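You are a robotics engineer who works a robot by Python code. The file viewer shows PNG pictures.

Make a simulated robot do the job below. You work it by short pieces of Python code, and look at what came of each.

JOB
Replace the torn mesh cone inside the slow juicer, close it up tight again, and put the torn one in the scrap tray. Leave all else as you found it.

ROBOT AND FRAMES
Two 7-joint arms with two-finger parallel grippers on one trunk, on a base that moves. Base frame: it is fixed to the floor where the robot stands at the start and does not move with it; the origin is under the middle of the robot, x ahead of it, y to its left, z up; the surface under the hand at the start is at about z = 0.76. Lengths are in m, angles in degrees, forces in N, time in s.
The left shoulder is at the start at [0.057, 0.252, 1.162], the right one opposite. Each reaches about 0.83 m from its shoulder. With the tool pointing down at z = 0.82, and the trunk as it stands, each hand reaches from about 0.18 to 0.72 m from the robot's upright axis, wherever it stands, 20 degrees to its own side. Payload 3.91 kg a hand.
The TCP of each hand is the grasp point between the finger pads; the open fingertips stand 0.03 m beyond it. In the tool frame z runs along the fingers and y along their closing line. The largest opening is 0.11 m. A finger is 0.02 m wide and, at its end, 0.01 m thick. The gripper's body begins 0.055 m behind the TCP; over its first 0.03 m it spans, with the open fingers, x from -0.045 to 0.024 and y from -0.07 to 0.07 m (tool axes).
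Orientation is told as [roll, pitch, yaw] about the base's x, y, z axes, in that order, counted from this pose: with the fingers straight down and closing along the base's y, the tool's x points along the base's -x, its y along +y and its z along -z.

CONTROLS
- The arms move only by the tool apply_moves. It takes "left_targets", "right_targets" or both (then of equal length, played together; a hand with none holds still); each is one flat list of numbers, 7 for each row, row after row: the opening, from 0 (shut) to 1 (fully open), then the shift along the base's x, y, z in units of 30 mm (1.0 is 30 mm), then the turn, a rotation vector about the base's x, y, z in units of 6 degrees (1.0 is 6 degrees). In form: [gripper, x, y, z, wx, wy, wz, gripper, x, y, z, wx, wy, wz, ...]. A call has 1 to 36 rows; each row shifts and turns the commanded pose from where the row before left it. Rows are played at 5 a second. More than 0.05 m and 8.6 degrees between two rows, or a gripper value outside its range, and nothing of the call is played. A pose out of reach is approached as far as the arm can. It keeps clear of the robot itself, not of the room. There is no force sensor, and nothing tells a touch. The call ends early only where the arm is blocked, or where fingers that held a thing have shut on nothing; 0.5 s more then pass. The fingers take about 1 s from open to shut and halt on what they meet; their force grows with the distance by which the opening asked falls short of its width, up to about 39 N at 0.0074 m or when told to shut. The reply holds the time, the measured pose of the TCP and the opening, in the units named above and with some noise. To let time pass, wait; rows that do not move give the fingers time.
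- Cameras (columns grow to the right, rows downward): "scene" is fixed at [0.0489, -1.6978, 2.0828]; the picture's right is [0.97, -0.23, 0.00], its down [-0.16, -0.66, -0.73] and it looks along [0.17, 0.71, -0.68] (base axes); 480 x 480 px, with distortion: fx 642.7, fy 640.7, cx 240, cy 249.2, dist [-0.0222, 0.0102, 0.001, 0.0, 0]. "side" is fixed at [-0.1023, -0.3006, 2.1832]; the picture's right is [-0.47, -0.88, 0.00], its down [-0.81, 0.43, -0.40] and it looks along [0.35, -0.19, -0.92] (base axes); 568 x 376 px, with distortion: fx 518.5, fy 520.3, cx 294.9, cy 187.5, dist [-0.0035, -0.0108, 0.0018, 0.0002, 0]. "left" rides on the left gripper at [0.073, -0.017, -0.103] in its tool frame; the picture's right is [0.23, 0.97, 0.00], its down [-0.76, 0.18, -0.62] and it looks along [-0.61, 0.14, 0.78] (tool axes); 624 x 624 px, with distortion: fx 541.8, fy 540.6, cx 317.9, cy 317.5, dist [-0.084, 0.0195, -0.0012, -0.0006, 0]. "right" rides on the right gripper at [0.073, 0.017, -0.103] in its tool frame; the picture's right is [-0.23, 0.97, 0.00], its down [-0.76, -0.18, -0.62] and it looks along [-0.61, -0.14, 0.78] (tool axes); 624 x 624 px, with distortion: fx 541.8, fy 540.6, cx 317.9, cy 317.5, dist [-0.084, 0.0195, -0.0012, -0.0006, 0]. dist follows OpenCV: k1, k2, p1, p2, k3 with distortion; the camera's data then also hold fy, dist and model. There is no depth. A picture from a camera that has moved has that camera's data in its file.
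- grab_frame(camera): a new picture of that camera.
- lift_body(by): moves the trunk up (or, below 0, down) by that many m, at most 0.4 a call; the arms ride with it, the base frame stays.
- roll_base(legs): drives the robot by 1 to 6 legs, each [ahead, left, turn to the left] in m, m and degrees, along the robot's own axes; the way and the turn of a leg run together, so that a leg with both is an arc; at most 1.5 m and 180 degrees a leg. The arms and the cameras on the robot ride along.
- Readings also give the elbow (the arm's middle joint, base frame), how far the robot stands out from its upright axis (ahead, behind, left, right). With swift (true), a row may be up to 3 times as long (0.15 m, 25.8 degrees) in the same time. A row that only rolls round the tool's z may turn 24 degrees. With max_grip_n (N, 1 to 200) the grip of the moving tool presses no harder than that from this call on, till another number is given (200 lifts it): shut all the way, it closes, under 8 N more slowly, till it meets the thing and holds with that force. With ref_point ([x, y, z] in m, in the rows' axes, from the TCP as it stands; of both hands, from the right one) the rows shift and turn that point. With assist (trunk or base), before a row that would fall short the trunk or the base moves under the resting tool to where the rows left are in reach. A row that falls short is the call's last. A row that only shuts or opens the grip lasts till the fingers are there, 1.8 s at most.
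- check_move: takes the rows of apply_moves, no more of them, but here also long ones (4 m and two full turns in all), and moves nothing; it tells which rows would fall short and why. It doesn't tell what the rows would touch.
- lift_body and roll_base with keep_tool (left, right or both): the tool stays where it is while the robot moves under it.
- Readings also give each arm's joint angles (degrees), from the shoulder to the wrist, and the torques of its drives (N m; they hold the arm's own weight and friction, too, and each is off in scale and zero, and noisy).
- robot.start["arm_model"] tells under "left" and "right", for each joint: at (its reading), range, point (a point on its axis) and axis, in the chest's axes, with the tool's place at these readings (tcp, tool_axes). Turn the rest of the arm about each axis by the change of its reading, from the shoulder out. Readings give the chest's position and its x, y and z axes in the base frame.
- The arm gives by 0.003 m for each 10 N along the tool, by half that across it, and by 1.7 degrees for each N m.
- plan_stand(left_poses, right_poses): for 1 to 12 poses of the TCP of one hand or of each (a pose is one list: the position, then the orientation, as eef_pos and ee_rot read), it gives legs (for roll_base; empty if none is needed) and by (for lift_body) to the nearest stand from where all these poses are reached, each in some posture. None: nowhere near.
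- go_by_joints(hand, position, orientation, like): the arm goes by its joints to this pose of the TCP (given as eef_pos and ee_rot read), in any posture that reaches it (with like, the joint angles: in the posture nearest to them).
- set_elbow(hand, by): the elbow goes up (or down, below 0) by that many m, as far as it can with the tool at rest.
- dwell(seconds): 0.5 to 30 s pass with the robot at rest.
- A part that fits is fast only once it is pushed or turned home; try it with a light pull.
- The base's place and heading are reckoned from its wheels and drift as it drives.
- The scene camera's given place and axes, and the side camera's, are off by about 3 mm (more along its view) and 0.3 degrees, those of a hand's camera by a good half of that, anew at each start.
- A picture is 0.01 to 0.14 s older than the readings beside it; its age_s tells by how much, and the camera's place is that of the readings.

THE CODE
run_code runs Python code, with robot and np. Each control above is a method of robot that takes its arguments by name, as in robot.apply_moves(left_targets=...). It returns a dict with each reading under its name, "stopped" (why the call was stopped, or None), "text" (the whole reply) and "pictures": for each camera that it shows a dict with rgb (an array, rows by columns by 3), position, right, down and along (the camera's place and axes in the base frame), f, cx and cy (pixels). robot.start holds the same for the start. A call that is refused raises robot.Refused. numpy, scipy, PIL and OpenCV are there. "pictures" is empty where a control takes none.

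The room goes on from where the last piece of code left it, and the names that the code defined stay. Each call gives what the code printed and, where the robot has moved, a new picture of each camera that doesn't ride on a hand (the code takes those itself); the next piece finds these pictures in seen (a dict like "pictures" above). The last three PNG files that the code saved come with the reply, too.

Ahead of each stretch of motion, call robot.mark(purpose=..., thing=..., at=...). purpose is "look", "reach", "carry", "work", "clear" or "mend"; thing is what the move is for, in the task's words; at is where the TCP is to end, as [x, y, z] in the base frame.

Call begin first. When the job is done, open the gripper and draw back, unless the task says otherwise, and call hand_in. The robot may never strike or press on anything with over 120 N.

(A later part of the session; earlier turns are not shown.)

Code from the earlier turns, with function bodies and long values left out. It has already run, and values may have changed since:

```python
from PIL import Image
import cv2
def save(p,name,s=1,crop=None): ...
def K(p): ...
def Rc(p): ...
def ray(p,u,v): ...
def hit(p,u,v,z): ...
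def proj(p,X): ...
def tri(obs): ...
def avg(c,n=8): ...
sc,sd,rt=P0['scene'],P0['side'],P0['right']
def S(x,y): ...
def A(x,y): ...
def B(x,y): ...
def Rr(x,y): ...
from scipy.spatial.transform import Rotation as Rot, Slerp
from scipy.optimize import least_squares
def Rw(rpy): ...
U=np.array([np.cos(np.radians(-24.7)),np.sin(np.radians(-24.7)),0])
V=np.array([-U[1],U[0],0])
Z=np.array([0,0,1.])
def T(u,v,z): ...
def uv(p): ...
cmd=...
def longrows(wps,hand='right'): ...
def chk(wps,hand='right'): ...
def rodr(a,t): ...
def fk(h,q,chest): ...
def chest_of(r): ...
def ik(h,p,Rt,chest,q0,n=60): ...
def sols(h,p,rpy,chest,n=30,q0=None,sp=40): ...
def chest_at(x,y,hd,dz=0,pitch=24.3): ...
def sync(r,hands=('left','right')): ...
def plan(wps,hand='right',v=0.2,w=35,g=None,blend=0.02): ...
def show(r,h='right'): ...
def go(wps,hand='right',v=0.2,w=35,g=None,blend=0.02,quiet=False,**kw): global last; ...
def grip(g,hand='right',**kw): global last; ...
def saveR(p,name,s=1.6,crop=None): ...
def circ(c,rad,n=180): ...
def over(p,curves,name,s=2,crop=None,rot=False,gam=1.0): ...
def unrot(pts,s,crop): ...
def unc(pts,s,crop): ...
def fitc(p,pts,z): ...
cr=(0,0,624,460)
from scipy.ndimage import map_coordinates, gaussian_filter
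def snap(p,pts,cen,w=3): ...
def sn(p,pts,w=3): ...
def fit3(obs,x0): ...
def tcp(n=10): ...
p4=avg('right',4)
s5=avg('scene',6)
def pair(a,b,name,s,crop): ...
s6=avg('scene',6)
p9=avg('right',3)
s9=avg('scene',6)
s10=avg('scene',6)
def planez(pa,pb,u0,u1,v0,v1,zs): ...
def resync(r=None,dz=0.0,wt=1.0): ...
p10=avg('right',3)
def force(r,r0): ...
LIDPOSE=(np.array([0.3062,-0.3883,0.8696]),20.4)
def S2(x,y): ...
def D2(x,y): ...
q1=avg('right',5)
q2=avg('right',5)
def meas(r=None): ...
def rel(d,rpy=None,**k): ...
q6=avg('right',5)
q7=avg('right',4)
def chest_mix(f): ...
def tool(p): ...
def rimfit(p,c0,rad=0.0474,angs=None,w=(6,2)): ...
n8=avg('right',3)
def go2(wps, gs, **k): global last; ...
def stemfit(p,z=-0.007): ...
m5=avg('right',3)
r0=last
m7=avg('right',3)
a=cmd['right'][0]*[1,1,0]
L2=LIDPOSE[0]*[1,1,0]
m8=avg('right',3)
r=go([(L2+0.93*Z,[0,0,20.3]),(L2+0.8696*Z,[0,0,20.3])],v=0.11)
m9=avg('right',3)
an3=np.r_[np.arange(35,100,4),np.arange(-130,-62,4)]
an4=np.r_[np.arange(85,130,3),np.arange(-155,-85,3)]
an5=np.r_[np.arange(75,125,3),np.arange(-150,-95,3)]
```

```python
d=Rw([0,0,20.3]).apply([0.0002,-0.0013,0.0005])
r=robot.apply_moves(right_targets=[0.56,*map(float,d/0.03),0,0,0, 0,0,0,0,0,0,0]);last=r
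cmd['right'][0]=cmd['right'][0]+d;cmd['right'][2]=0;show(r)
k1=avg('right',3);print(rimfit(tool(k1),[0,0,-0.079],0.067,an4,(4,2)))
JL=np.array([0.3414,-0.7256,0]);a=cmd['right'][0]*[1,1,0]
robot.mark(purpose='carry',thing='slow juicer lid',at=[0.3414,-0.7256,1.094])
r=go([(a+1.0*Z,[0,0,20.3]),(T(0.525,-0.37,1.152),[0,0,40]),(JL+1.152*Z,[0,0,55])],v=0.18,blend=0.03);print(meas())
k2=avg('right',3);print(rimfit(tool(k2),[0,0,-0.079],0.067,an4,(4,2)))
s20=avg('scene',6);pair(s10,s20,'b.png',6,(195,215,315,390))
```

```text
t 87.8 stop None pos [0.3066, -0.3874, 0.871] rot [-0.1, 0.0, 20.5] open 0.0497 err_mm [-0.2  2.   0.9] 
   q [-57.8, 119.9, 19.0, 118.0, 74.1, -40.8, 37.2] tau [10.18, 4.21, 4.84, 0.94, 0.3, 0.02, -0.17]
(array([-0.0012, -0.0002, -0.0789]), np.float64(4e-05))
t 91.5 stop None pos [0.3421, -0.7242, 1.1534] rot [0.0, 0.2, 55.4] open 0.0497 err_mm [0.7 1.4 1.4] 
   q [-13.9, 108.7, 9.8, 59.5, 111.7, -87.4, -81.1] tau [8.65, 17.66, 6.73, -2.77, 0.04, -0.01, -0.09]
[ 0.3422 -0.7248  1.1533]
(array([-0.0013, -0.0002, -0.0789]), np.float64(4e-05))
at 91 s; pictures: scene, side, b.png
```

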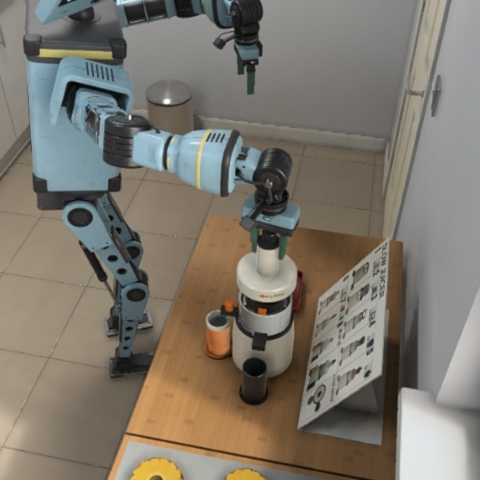

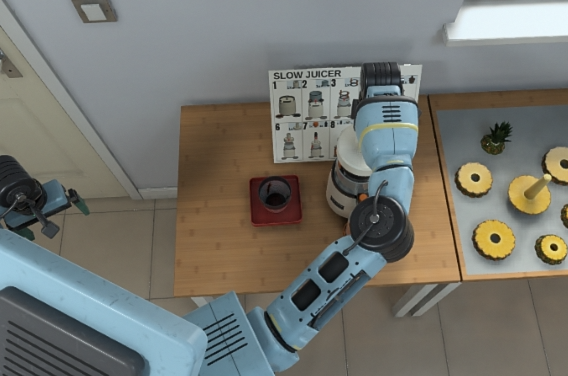

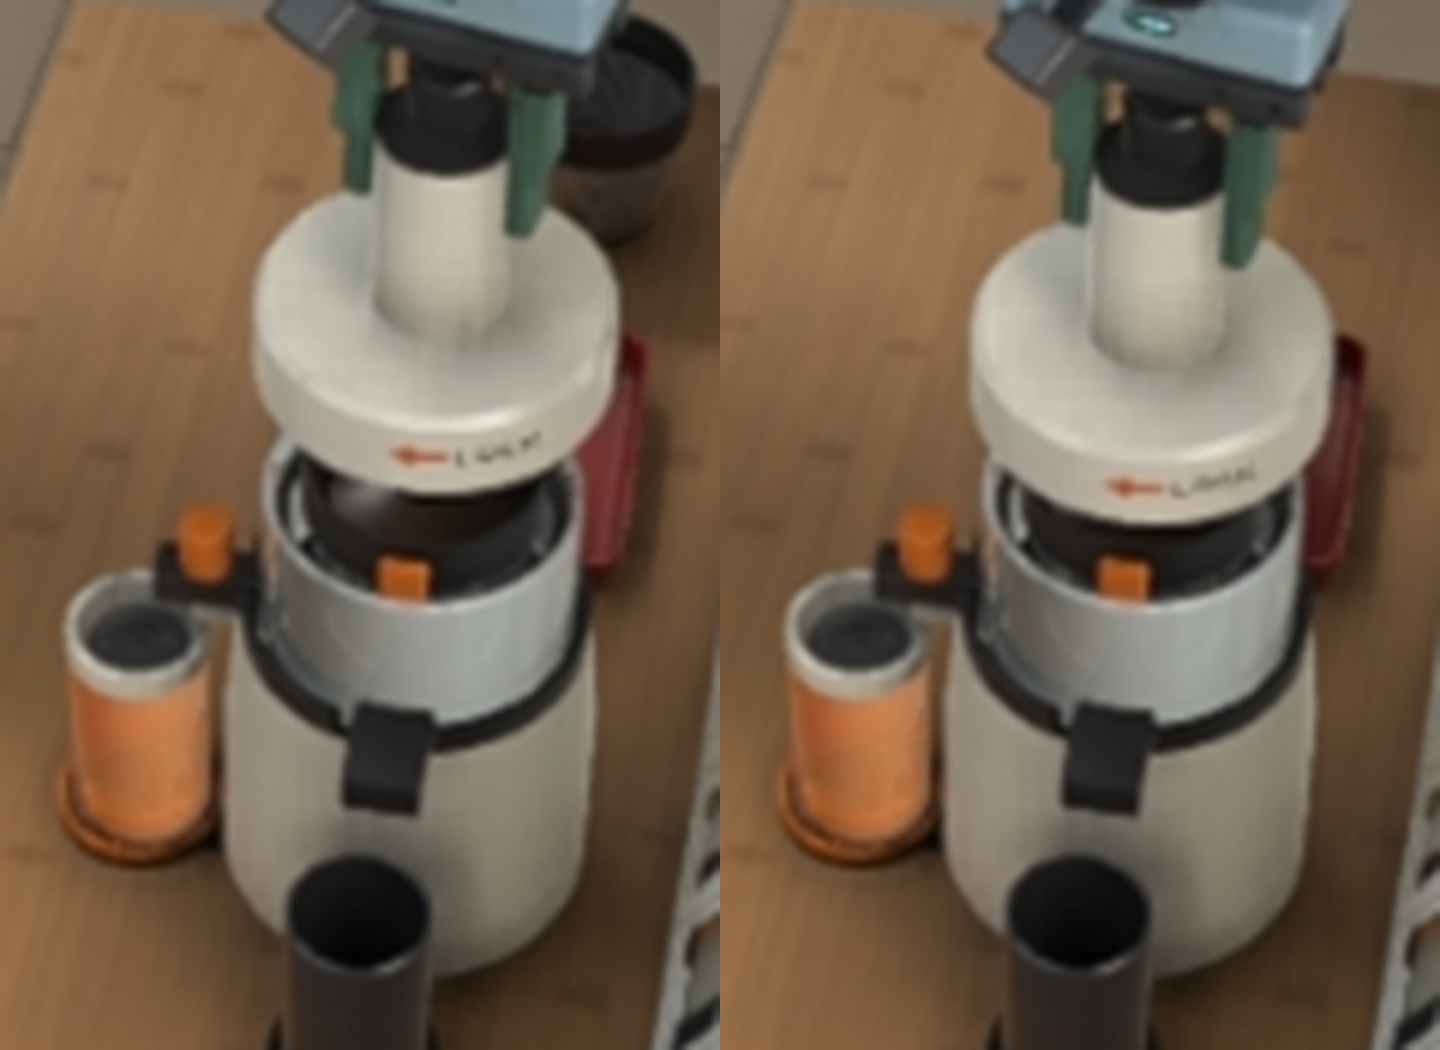

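```python
resync(wt=0.5);JL=np.array([0.3416,-0.7252,0])
r=go([(JL+1.107*Z,[0,0,55])],v=0.08);print(meas())
k3=avg('right',3);pair(p9,k3,'a.png',4,(420,0,600,120))
s21=avg('scene',6);pair(s9,s21,'b.png',8,(215,255,305,360))
```

```text
resync by [0.8 0.8 1.3]
t 92.7 stop None pos [0.3421, -0.7238, 1.1072] rot [0.0, 0.2, 55.4] open 0.0497 err_mm [0.5 1.4 0.2] 
   q [-18.0, 106.0, 10.0, 61.5, 110.9, -82.1, -80.1] tau [9.06, 17.04, 7.15, -2.83, 0.13, -0.14, -0.11]
[ 0.3424 -0.7244  1.1069]
at 93 s; pictures: scene, side, a.png, b.png
```

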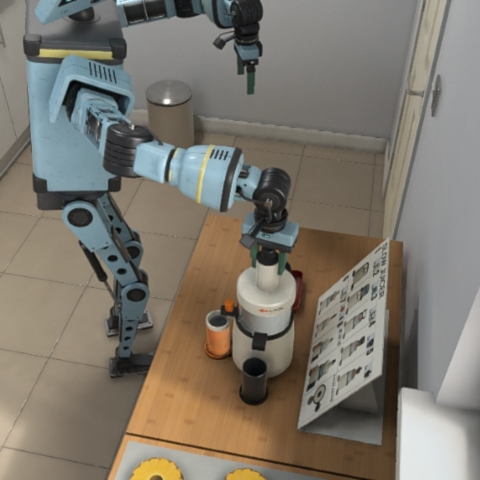

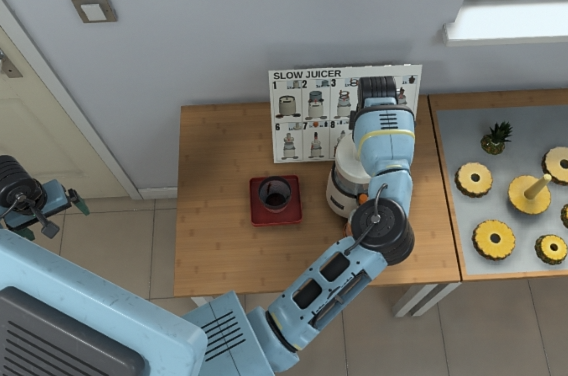

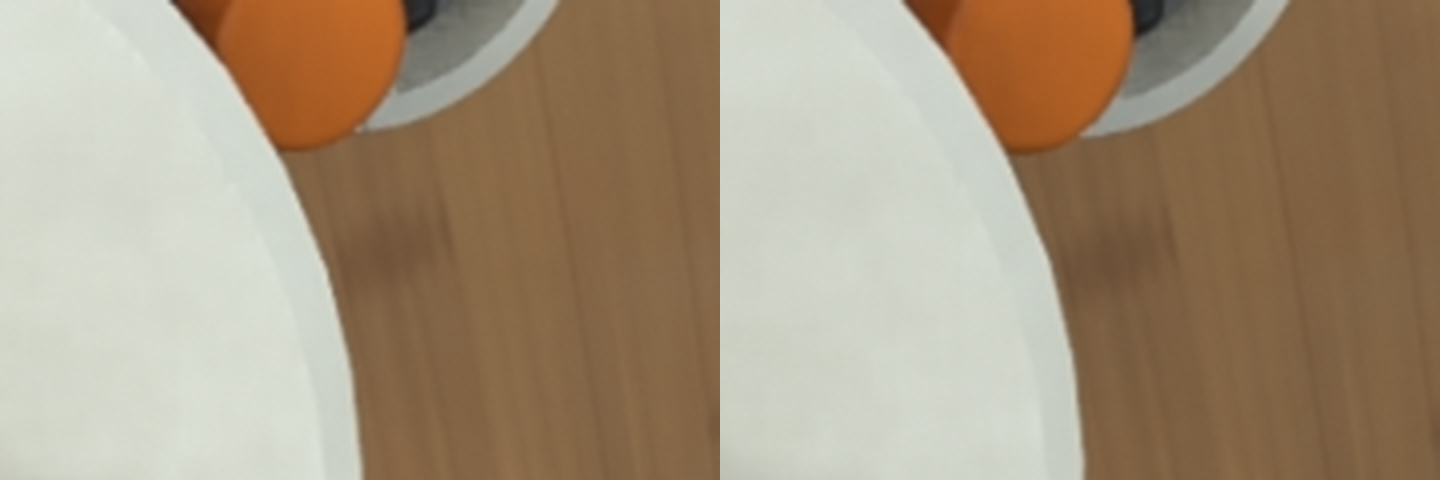

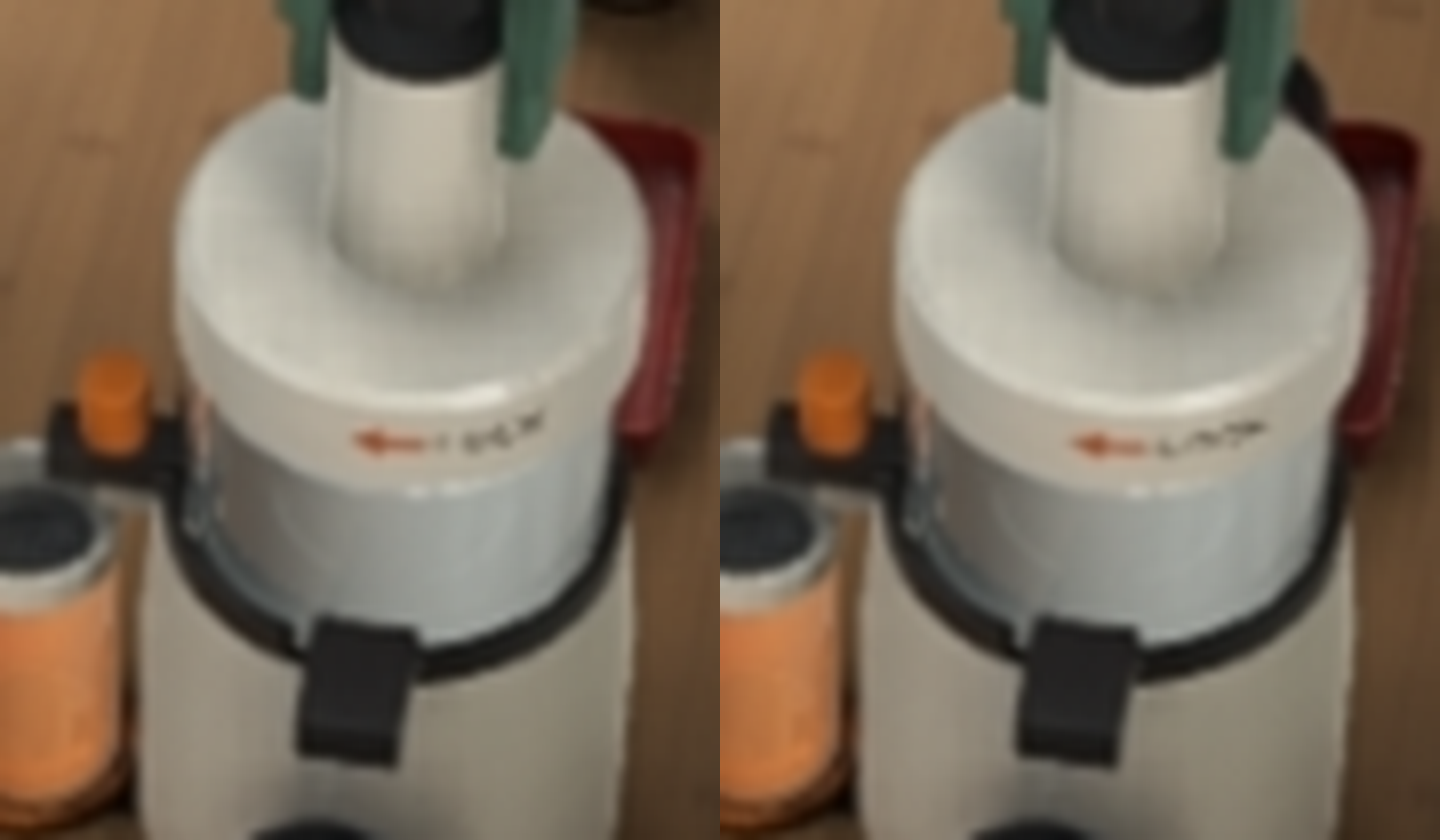

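```python
r0=last
r=rel([-0.0006,-0.0006,-0.0145],v=0.03);print(force(r,r0),meas())
```

```text
t 93.8 stop None pos [0.3431, -0.7237, 1.0929] rot [0.2, -0.1, 55.3] open 0.0497 err_mm [2.1 2.1 0.4] 
   q [-19.4, 105.3, 10.2, 61.8, 111.0, -80.7, -80.1] tau [8.79, 16.73, 6.8, -2.97, -0.16, 0.01, -0.13]
[-0.2  1.1  0.9] [ 0.3424 -0.7245  1.0931]
at 94 s; pictures: scene, side
```

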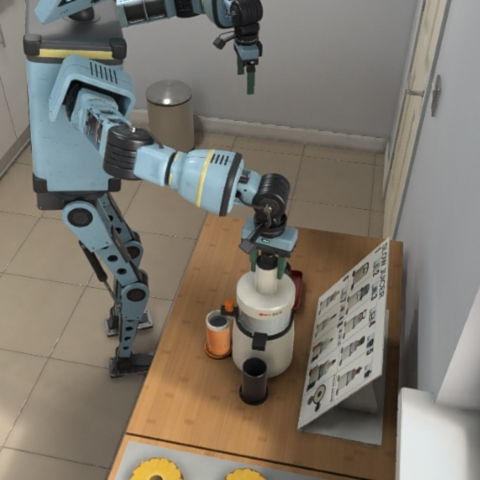

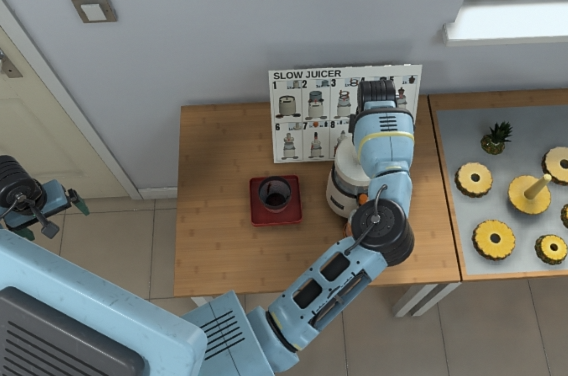

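```python
robot.mark(purpose='work',thing='slow juicer lid',at=[0.341,-0.7257,1.0875])
r=rel([0,0,-0.003],v=0.03);print(force(r,r0),meas())
r=rel([-0.0004,-0.0008,-0.002],[0,0,-15],w=35);print(force(r,r0),meas())
s22=avg('scene',6);pair(s6,s22,'b.png',6,(195,235,315,410))
```

```text
t 94.5 stop None pos [0.3424, -0.7232, 1.0911] rot [-0.1, 0.2, 55.2] open 0.0497 err_mm [1.4 2.6 1.6] 
   q [-19.2, 105.0, 10.0, 62.4, 110.5, -80.3, -79.7] tau [7.75, 15.78, 6.02, -3.17, -0.27, 0.19, -0.13]
[-0.6  2.6  3.7] [ 0.3427 -0.7233  1.0913]
t 97.0 stop None pos [0.3423, -0.7273, 1.0882] rot [-0.2, 0.2, -14.6] open 0.0497 err_mm [ 1.7 -0.7  0.7] 
   q [-19.4, 107.9, 4.7, 61.5, 115.8, -77.5, -11.6] tau [8.92, 15.28, 5.54, -2.95, 0.02, -0.46, 0.14]
[3.2 0.5 1.4] [ 0.3421 -0.7274  1.0886]
at 97 s; pictures: scene, side, b.png
```

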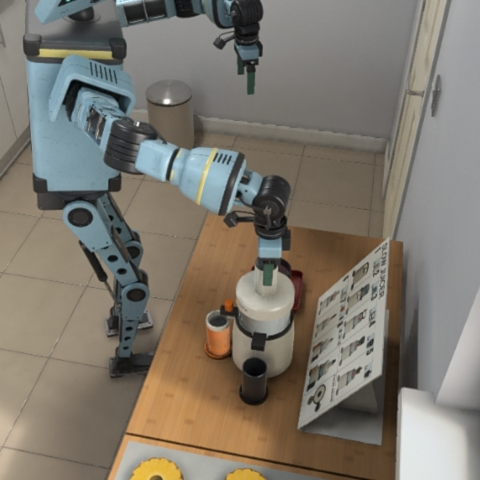

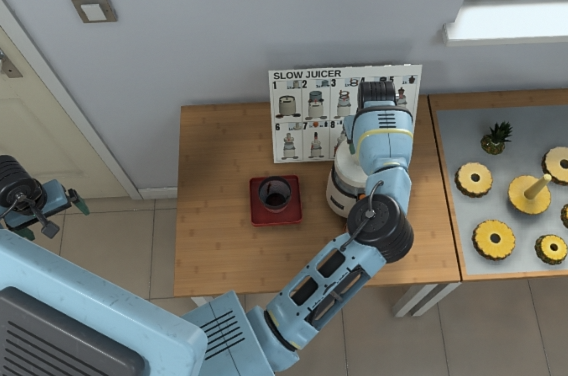

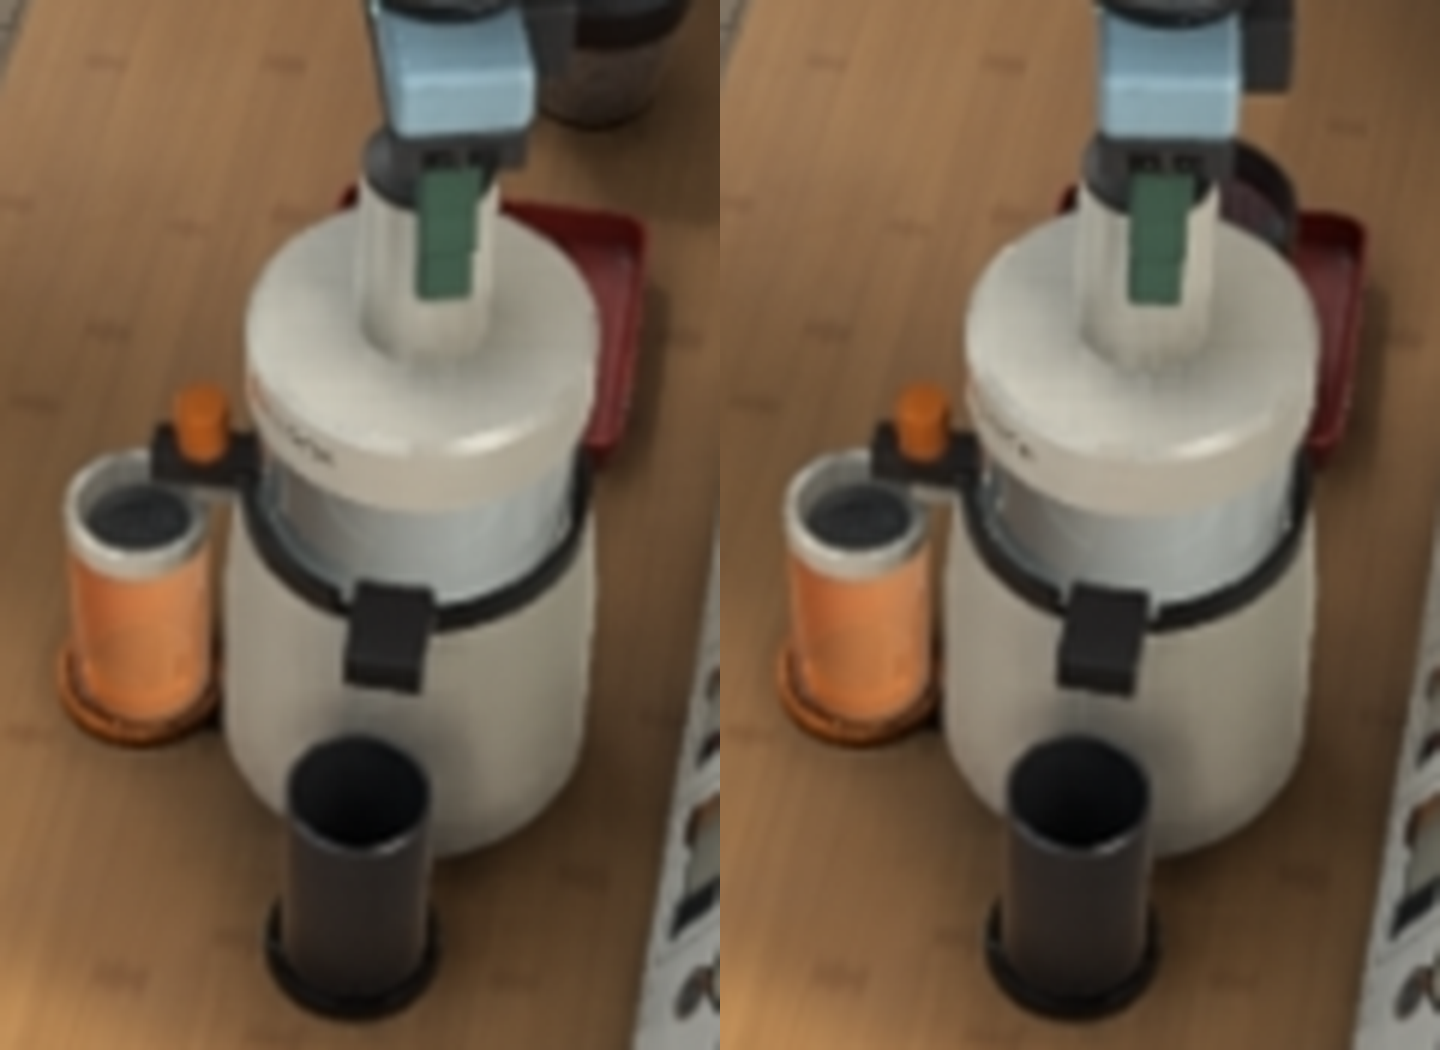

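```python
for yw,dz in [(-30,-0.0015),(-38,-0.0005),(-45,0),(-51,0),(-56,0),(-60,0)]:
    r=rel([0,0,dz],[0,0,yw],w=25);print(force(r,r0),meas())
    if r['right_joint torques'][6]>0.75 or r['right_ee_rot'][2]>yw+1.8: break
s23=avg('scene',6);pair(sc,s23,'b.png',6,(195,235,315,410))
k4=avg('right',3);saveR(k4,'a.png',1.6,cr)
```

```text
t 98.1 stop None pos [0.3423, -0.7276, 1.0877] rot [-0.2, 0.1, -29.3] open 0.0497 err_mm [ 1.7 -1.   1.7] 
   q [-20.0, 108.5, 4.0, 61.2, 117.1, -76.8, 2.7] tau [8.15, 14.36, 5.22, -2.85, 0.18, 0.02, 0.17]
[1.  1.8 4.7] [ 0.3422 -0.7278  1.0883]
t 99.0 stop None pos [0.3431, -0.7286, 1.0874] rot [-0.2, 0.1, -36.7] open 0.0497 err_mm [ 2.5 -2.   1.9] 
   q [-19.8, 108.7, 3.3, 61.2, 117.5, -76.6, 9.9] tau [6.68, 13.94, 4.39, -2.33, 0.57, -0.52, 0.42]
[ 3.3 -0.   5.8] [ 0.3427 -0.7286  1.0876]
t 99.8 stop None pos [0.3429, -0.7286, 1.0873] rot [0.0, -0.1, -43.0] open 0.0498 err_mm [ 2.3 -2.   1.8] 
   q [-19.3, 109.3, 1.6, 61.5, 118.8, -75.7, 15.8] tau [8.09, 13.99, 4.68, -2.46, 0.48, -0.54, 0.76]
[ 3.6 -0.1  4. ] [ 0.3425 -0.7276  1.0881]
at 100 s; pictures: scene, side, b.png, a.png
```

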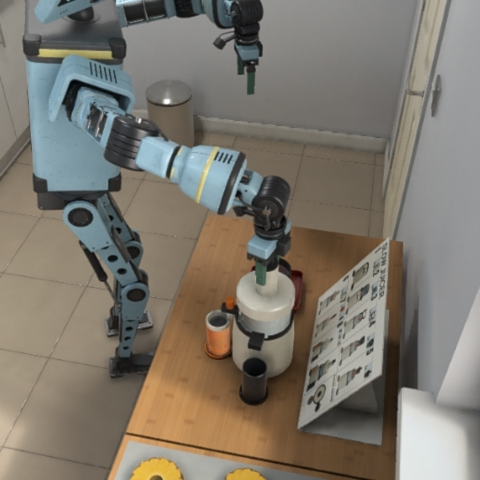

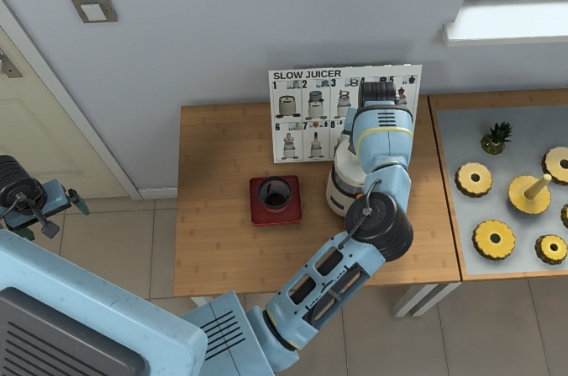

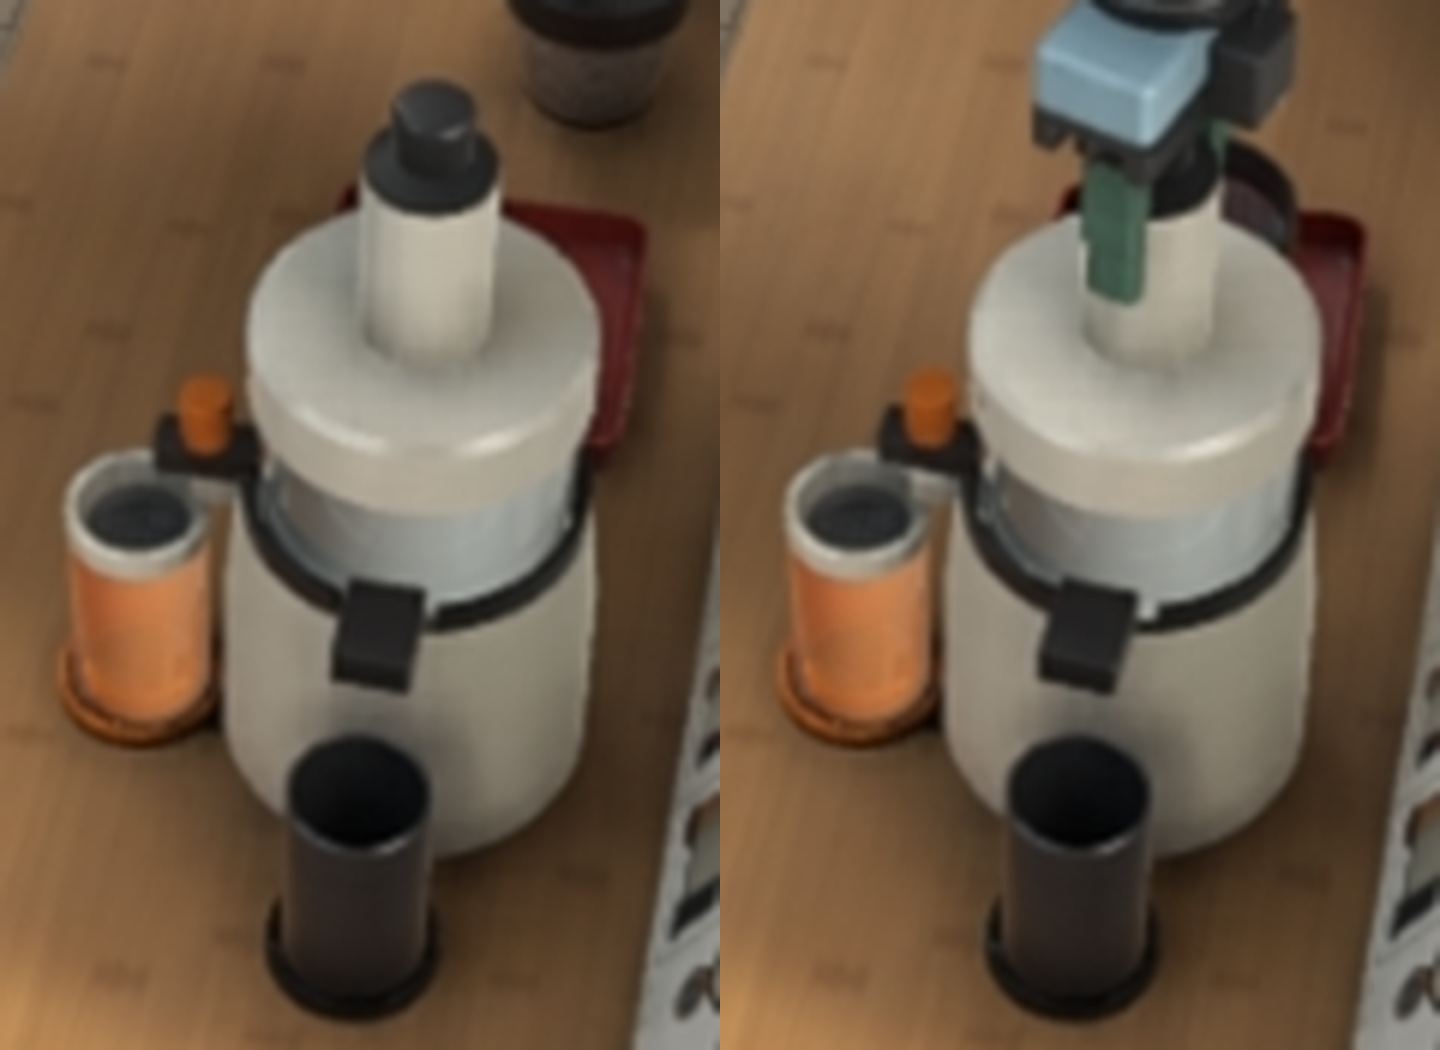

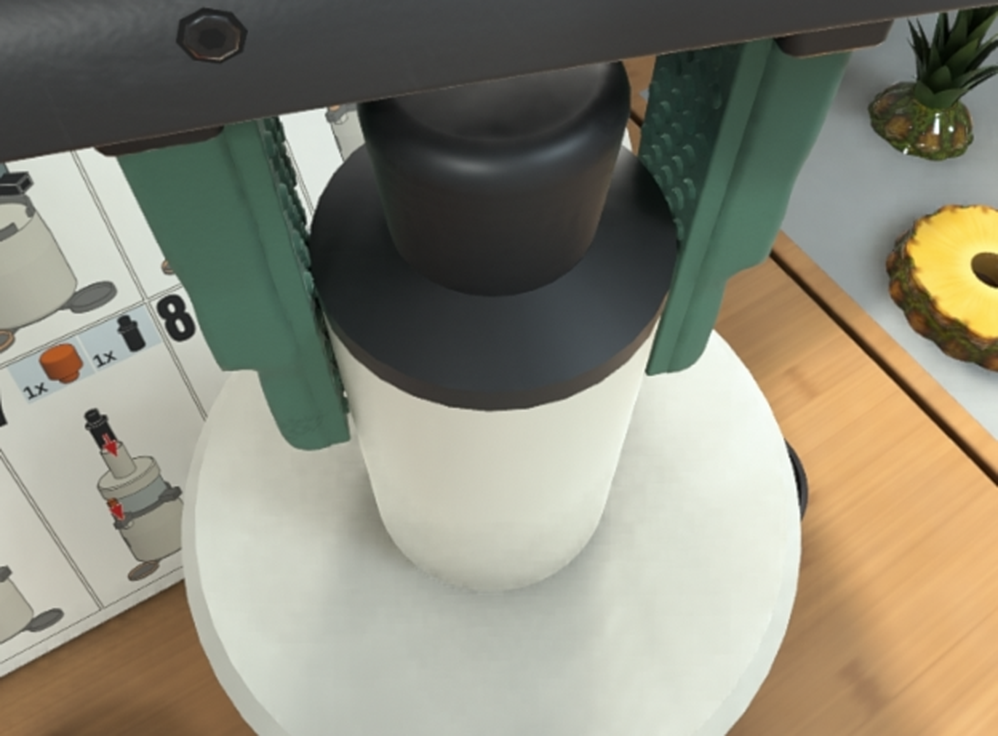

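```python
for yw in [-49,-53,-57]:
    r=rel([0,0,0],[0,0,yw],w=15);print(force(r,r0),meas(),tcp(1)[1])
    if r['right_joint torques'][6]>1.2: break
s24=avg('scene',6);pair(s23,s24,'b.png',6,(195,235,315,410))
k5=avg('right',3);pair(k4,k5,'a.png',2,(60,0,560,460))
```

```text
t 100.7 stop None pos [0.3414, -0.7258, 1.088] rot [0.1, -0.1, -47.5] open 0.0495 err_mm [0.8 0.8 2.5] 
   q [-18.8, 109.4, 0.9, 61.8, 118.9, -75.3, 20.5] tau [7.26, 14.96, 5.02, -2.85, 0.37, -0.36, 0.37]
[2.5 1.  4. ] [ 0.3415 -0.7265  1.0881] [  0.0643  -0.2049 -47.5098]
t 101.6 stop None pos [0.3411, -0.7255, 1.0879] rot [-0.1, 0.0, -52.2] open 0.0488 err_mm [0.5 1.1 2.4] 
   q [-19.0, 109.7, 0.7, 61.7, 119.5, -75.3, 25.0] tau [6.94, 14.97, 5.01, -2.56, 0.4, -0.23, 0.31]
[1.9 0.8 4.7] [ 0.3407 -0.7261  1.0883] [ -0.002   -0.0016 -52.0984]
t 102.4 stop None pos [0.3411, -0.7255, 1.0879] rot [0.0, 0.0, -56.3] open 0.0485 err_mm [0.5 1.1 2.4] 
   q [-19.0, 109.8, 0.3, 61.7, 119.9, -75.1, 29.0] tau [7.36, 15.02, 5.01, -2.47, 0.3, -0.26, 0.19]
[2.3 0.5 4.1] [ 0.341  -0.7262  1.0877] [  0.0117   0.0006 -56.2728]
at 102 s; pictures: scene, side, b.png, a.png
```

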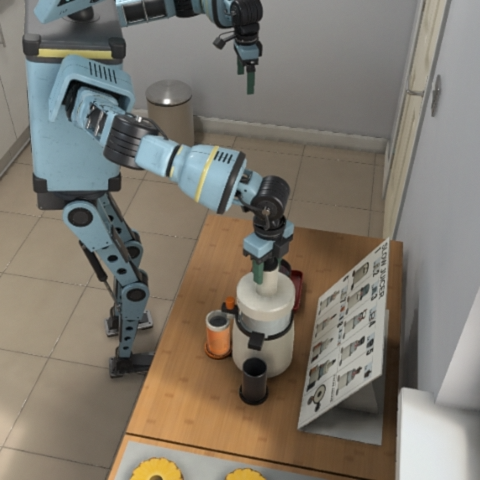

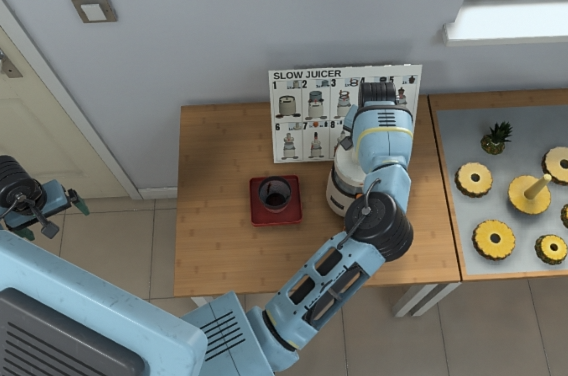

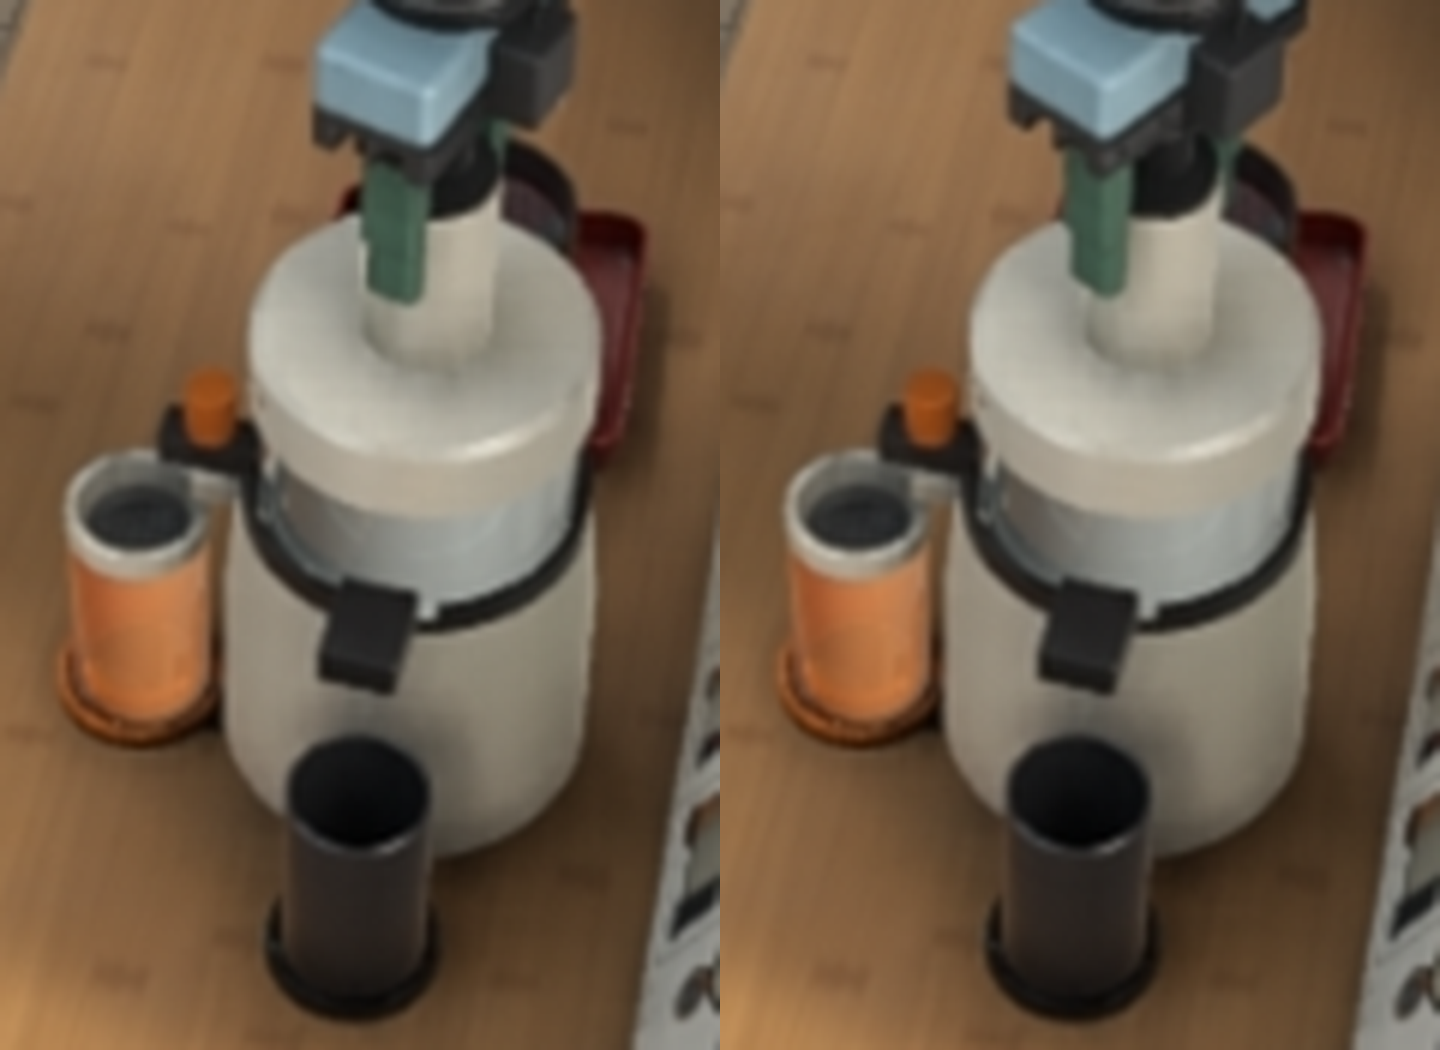

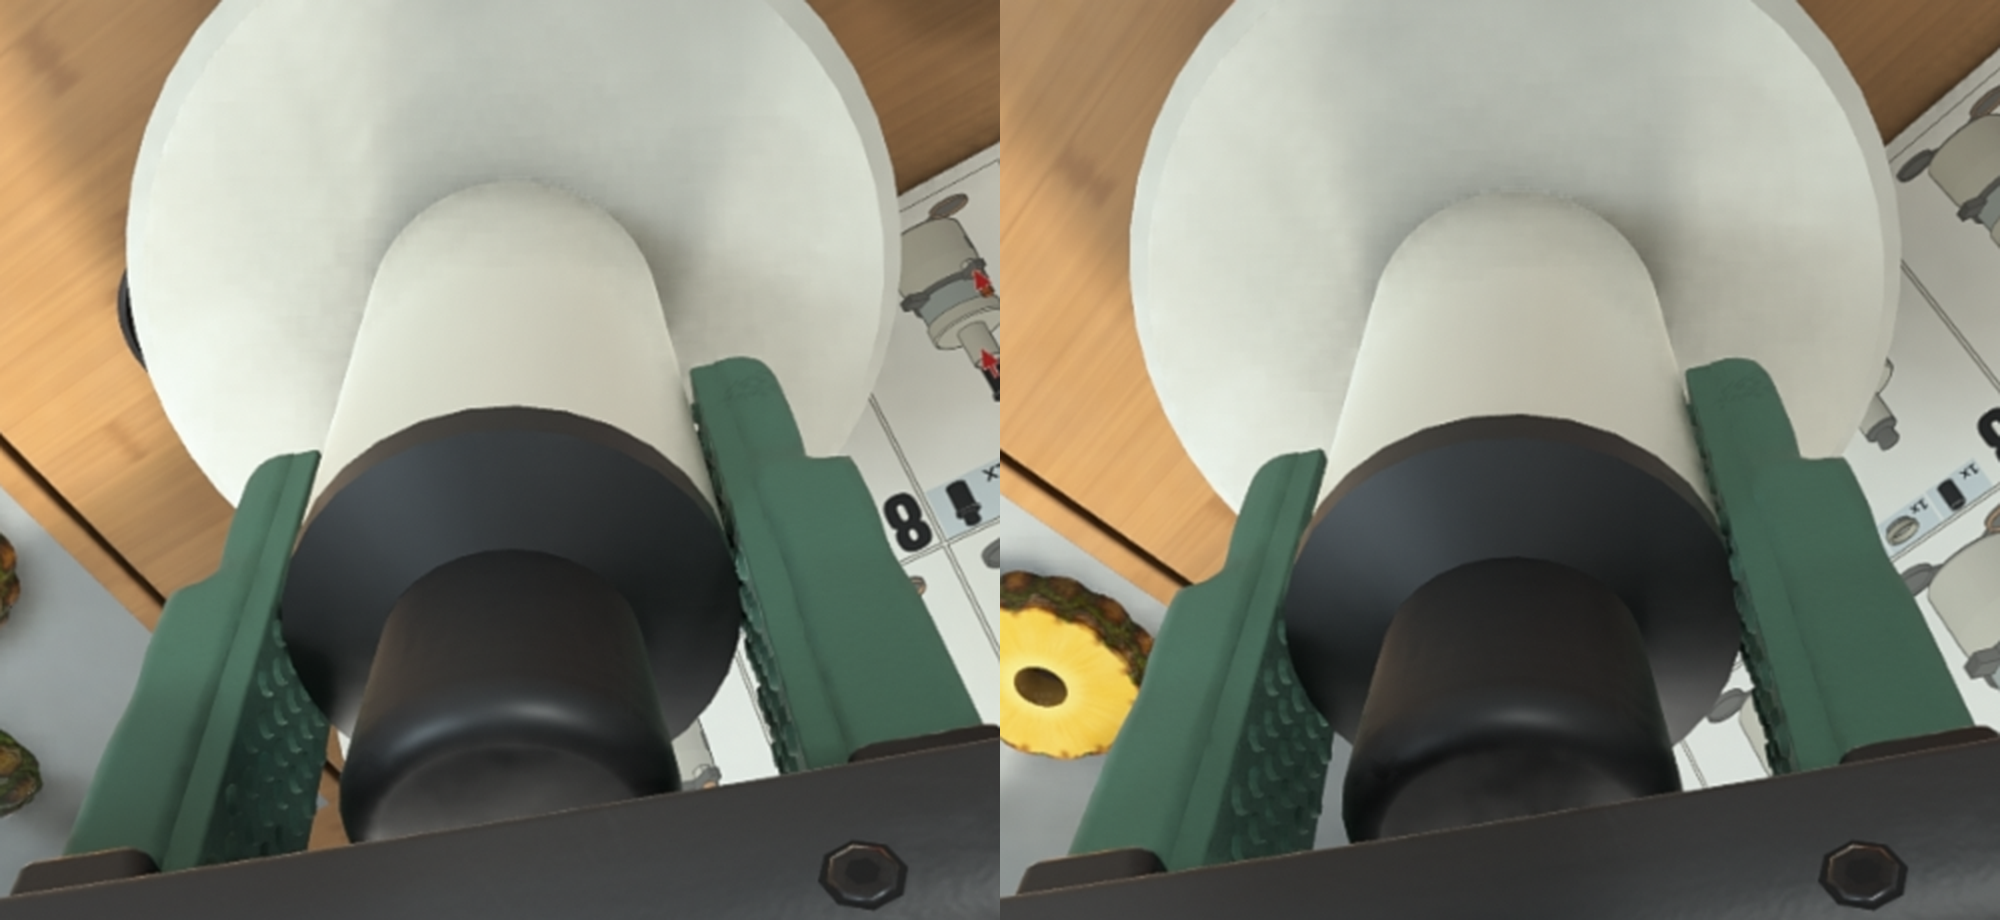

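```python
import matplotlib; matplotlib.use('Agg')
```

```text
Traceback (most recent call last):
  File "code62", line 2, in <module>
    import matplotlib; matplotlib.use('Agg')
    ^^^^^^^^^^^^^^^^^
ModuleNotFoundError: No module named 'matplotlib'
at 102 s; pictures: none, as the robot has not moved
```

```python
def facets(p):
    t=tool(p);c,_=rimfit(t,[0,0,-0.079],0.067,an4,(4,2))
    an=np.radians(np.r_[np.arange(45,128,.25),np.arange(-153,-60,.25)])
    pts=snap(t,proj(t,c+np.c_[0.067*np.cos(an),0.067*np.sin(an),0*an]),proj(t,c)[0],1.5)
    X=np.array([hit(t,u,v,c[2]) for u,v in pts])-c;rr=np.linalg.norm(X[:,:2],axis=1);th=np.arctan2(X[:,1],X[:,0])
    rr=np.clip(rr-gaussian_filter(rr,25),-3e-4,3e-4)
    sp={n:np.mean(rr*np.exp(1j*n*th)) for n in range(16,73)}
    return c,sp
c,sp=facets(k3);nb=max(sp,key=lambda n:abs(sp[n]));print(sorted([(round(abs(v)*1e6),n) for n,v in sp.items()])[-6:])
for nm in ['p4','p5','p6','p8','p10','k1','k3','k4','k5']:
    c,sp=facets(globals()[nm]);print(nm,c,[(n,round(abs(sp[n])*1e6),round(float(np.degrees(np.angle(sp[n]))/n),2)) for n in (32,36,40,48)])
def unwrap(p,c,z0,rad=0.0672):
    an,zz=np.meshgrid(np.radians(np.arange(150,330,.125)),z0+np.arange(0.03,-0.004,-0.00025))
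    X=np.c_[c[0]+rad*np.cos(an).ravel(),c[1]+rad*np.sin(an).ravel(),zz.ravel()];x=proj(p,X)+[-1.7,0.2]
    return np.stack([map_coordinates(p['rgb'][...,k].astype(float),[x[:,1],x[:,0]],order=3).reshape(an.shape) for k in range(3)],2).clip(0,255).astype(np.uint8)
s24=avg('scene',12)
rows=[unwrap(p,c,z) for p,c,z in [(sc,(.3408,-.7263),.98),(s5,(.3408,-.7263),.9805),(s6,(.3405,-.725),.983),(s21,(.3415,-.726),.9995),(s22,(.341,-.7275),.981),(s23,(.3415,-.7275),.98),(s24,(.3415,-.7275),.98)]]
Image.fromarray(np.vstack(rows)).save('a.png')
```

```text
[(14, 70), (15, 33), (18, 23), (20, 46), (21, 50), (30, 48)]
p4 [-0.0005 -0.0008 -0.0789] [(32, 17, 5.5), (36, 14, 2.37), (40, 18, -0.75), (48, 14, 0.8)]
p5 [-0.0005 -0.0004 -0.0788] [(32, 7, -2.08), (36, 5, -0.2), (40, 9, -4.13), (48, 21, 0.2)]
p6 [-0.0005 -0.0004 -0.0789] [(32, 6, 1.1), (36, 9, 1.46), (40, 8, -4.05), (48, 30, 0.39)]
p8 [-0.0005 -0.0004 -0.0789] [(32, 8, 0.19), (36, 4, 2.74), (40, 9, -4.29), (48, 26, 0.29)]
p10 [-0.0004 -0.0004 -0.0789] [(32, 8, -1.35), (36, 5, 1.63), (40, 9, 3.58), (48, 26, 0.2)]
k1 [-0.0012 -0.0002 -0.0789] [(32, 11, -0.52), (36, 9, 3.04), (40, 13, -3.49), (48, 26, 0.46)]
k3 [-0.0014 -0.0002 -0.079 ] [(32, 12, -1.5), (36, 7, 3.81), (40, 3, -3.46), (48, 30, 0.25)]
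k4 [-0.0004 -0.0003 -0.0787] [(32, 12, -0.65), (36, 15, 1.46), (40, 4, -3.15), (48, 17, 2.6)]
k5 [ 0.0011 -0.0004 -0.0787] [(32, 6, -1.39), (36, 11, 0.86), (40, 8, -4.19), (48, 33, 0.71)]
at 102 s; pictures: a.png
```

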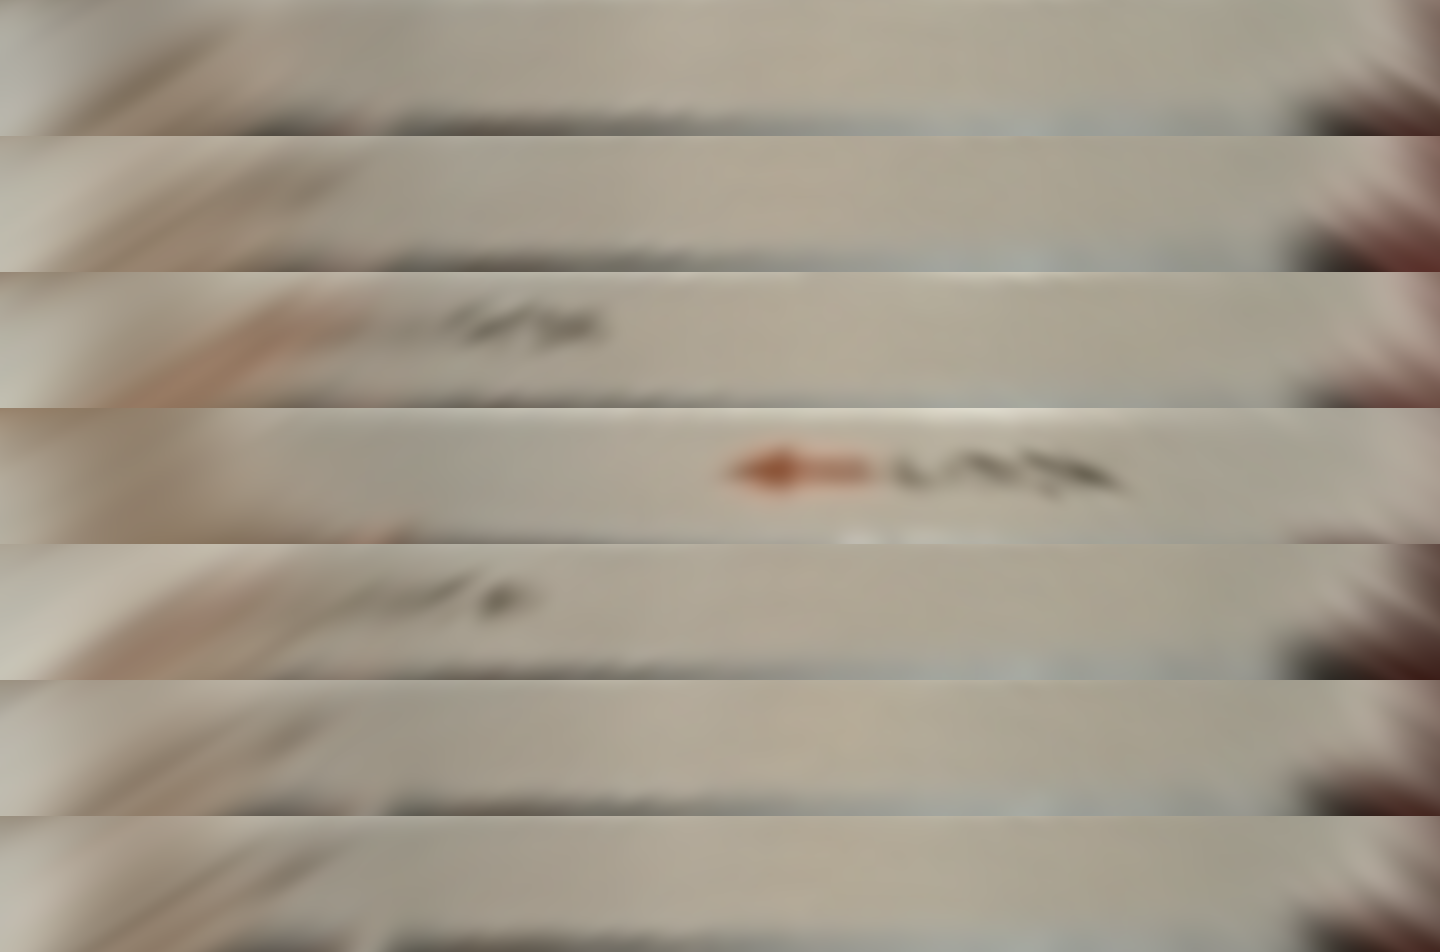

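```python
for nm,z in (('q2',-.0217),('q3',-.0217),('m6',-.0217),('m7',-.0203),('q7',-.016),('n8',-.014)):
    t=tool(globals()[nm]);A_=np.r_[np.arange(75,125,2),np.arange(-150,-98,2),np.arange(-35,10,3),np.arange(140,200,3)]
    c,e=rimfit(t,[-.001,-.0003,z],0.0474,A_,(3,1.5,1));b,e2=rimfit(t,[-.001,-.0003,z-.016],0.0613,np.r_[np.arange(92,135,2),np.arange(-160,-105,2)],(4,2,1))
    print(nm,c,e,b,e2,((c-b)*1000).round(2))
CB=np.array([0.545,-0.570,0.765]);C1=np.array([0.3677,-0.9513,0.766]);C2=np.array([0.6789,-0.634,1.024]);nC=np.cross(C1-CB,C2-CB);nC/=np.linalg.norm(nC)
def relpose(pa,pb):
    ta=tool(pa);mask=np.zeros((624,624),np.uint8);mask[6:350,6:618]=1
    cv2.fillConvexPoly(mask,cv2.convexHull(proj(ta,np.vstack([circ([0,0,-0.079],0.072),circ([0,0,0.03],0.052)])).astype(np.int32)),0)
    ga=pa['rgb'].astype(float).mean(2);gb=pb['rgb'].astype(float).mean(2)
    g=pa['rgb'].astype(int);mask&=1-cv2.dilate(((g[...,1]-g[...,0])>15).astype(np.uint8),np.ones((13,13)))
    ga,gb=[gaussian_filter(np.log(x+20),1)-gaussian_filter(np.log(x+20),3) for x in (ga,gb)]
    vs,us=np.nonzero(mask&(np.abs(ga)>0.006));x=cv2.undistortPoints(np.c_[us,vs].astype(float)[:,None],K(pa),pa['dist'])[:,0]
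    D=np.c_[x,np.ones(len(x))]@Rc(pa);o=pa['position'];X=o+D*((0.762-o[2])/D[:,2])[:,None];Xc=o+D*(((CB-o)@nC)/(D@nC))[:,None]
    on=(Xc[:,2]>0.763)&(Xc@V<-0.288)&(Xc@V>-0.714);X[on]=Xc[on];k=on|(X@V>-0.86);X=X[k];I=ga[vs[k],us[k]]
    def f(x):
        q=dict(pb);Rm=Rc(pb)@Rot.from_rotvec(x[3:]*2e-3).as_matrix();q.update(position=pb['position']+x[:3]*1e-3,right=Rm[0],down=Rm[1],along=Rm[2])
        y=proj(q,X);return map_coordinates(gb,[y[:,1],y[:,0]],order=1,mode='nearest')-I
    s=least_squares(f,np.zeros(6)+0.01,loss='soft_l1',f_scale=0.005,jac=lambda x:np.array([(f(x+e*.05)-f(x-e*.05))/.1 for e in np.eye(6)]).T)
    return s.x,np.corrcoef(s.fun+I,I)[0,1],len(I)
for a_,b_ in (('p4','k5'),('p5','k4'),('p4','p5'),('p9','k3')):
    pa,pb=globals()[a_],globals()[b_];x,cc,n=relpose(pa,pb)
    q=dict(pb);Rm=Rc(pb)@Rot.from_rotvec(x[3:]*2e-3).as_matrix();q.update(position=pb['position']+x[:3]*1e-3,right=Rm[0],down=Rm[1],along=Rm[2])
    out=[]
    for p,pp in ((pa,pa),(q,pb)):
        c,_=rimfit(tool(pp),[0,0,-0.079],0.067,an4,(4,2));out.append(p['position']+Rc(p).T@(Rc(tool(pp))@(c-tool(pp)['position'])))
    print(a_,b_,x.round(2),round(cc,3),n,out[0],'lid shift mm',((out[1]-out[0])*1000).round(2))
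```

```text
q2 [-0.0007  0.0002 -0.0218] 5e-05 [-0.0018  0.0005 -0.0379] 5e-05 [ 1.04 -0.28 16.15]
q3 [-0.0008 -0.0001 -0.0217] 6e-05 [-0.0019  0.0001 -0.0378] 4e-05 [ 1.04 -0.26 16.01]
m6 [ 0.0004 -0.0008 -0.024 ] 0.0001 [-0.0015 -0.0014 -0.0367] 0.00018 [ 1.86  0.56 12.72]
m7 [-0.0017 -0.0003 -0.0204] 5e-05 [-0.0023 -0.0003 -0.0363] 4e-05 [ 0.55  0.   15.89]
q7 [-0.0011 -0.0009 -0.0148] 0.00016 [ 0.0006 -0.0001 -0.034 ] 4e-05 [-1.73 -0.74 19.22]
n8 [-0.001   0.0003 -0.0142] 6e-05 [-0.0019 -0.     -0.0303] 4e-05 [ 0.88  0.36 16.09]
p4 k5 [-0.54  0.41 -0.33 -0.31  0.22  0.52] 0.992 19921 [ 0.3401 -0.726   1.0086] lid shift mm [ 0.45 -1.65 -0.01]
p5 k4 [-0.53 -0.    0.15  0.27 -0.31 -1.43] 0.697 22034 [ 0.34   -0.7248  1.0107] lid shift mm [ 1.07 -1.85 -0.46]
p4 p5 [-1.17 -0.49 -1.67  0.37  1.29  1.5 ] 0.672 19921 [ 0.3401 -0.726   1.0086] lid shift mm [-0.97  0.35  0.64]
p9 k3 [ 0.53 -0.86 -0.24  0.32  0.25  0.51] 0.996 21382 [ 0.3424 -0.7269  1.0282] lid shift mm [ 0.08 -0.54 -0.68]
at 102 s; pictures: none, as the robot has not moved
```

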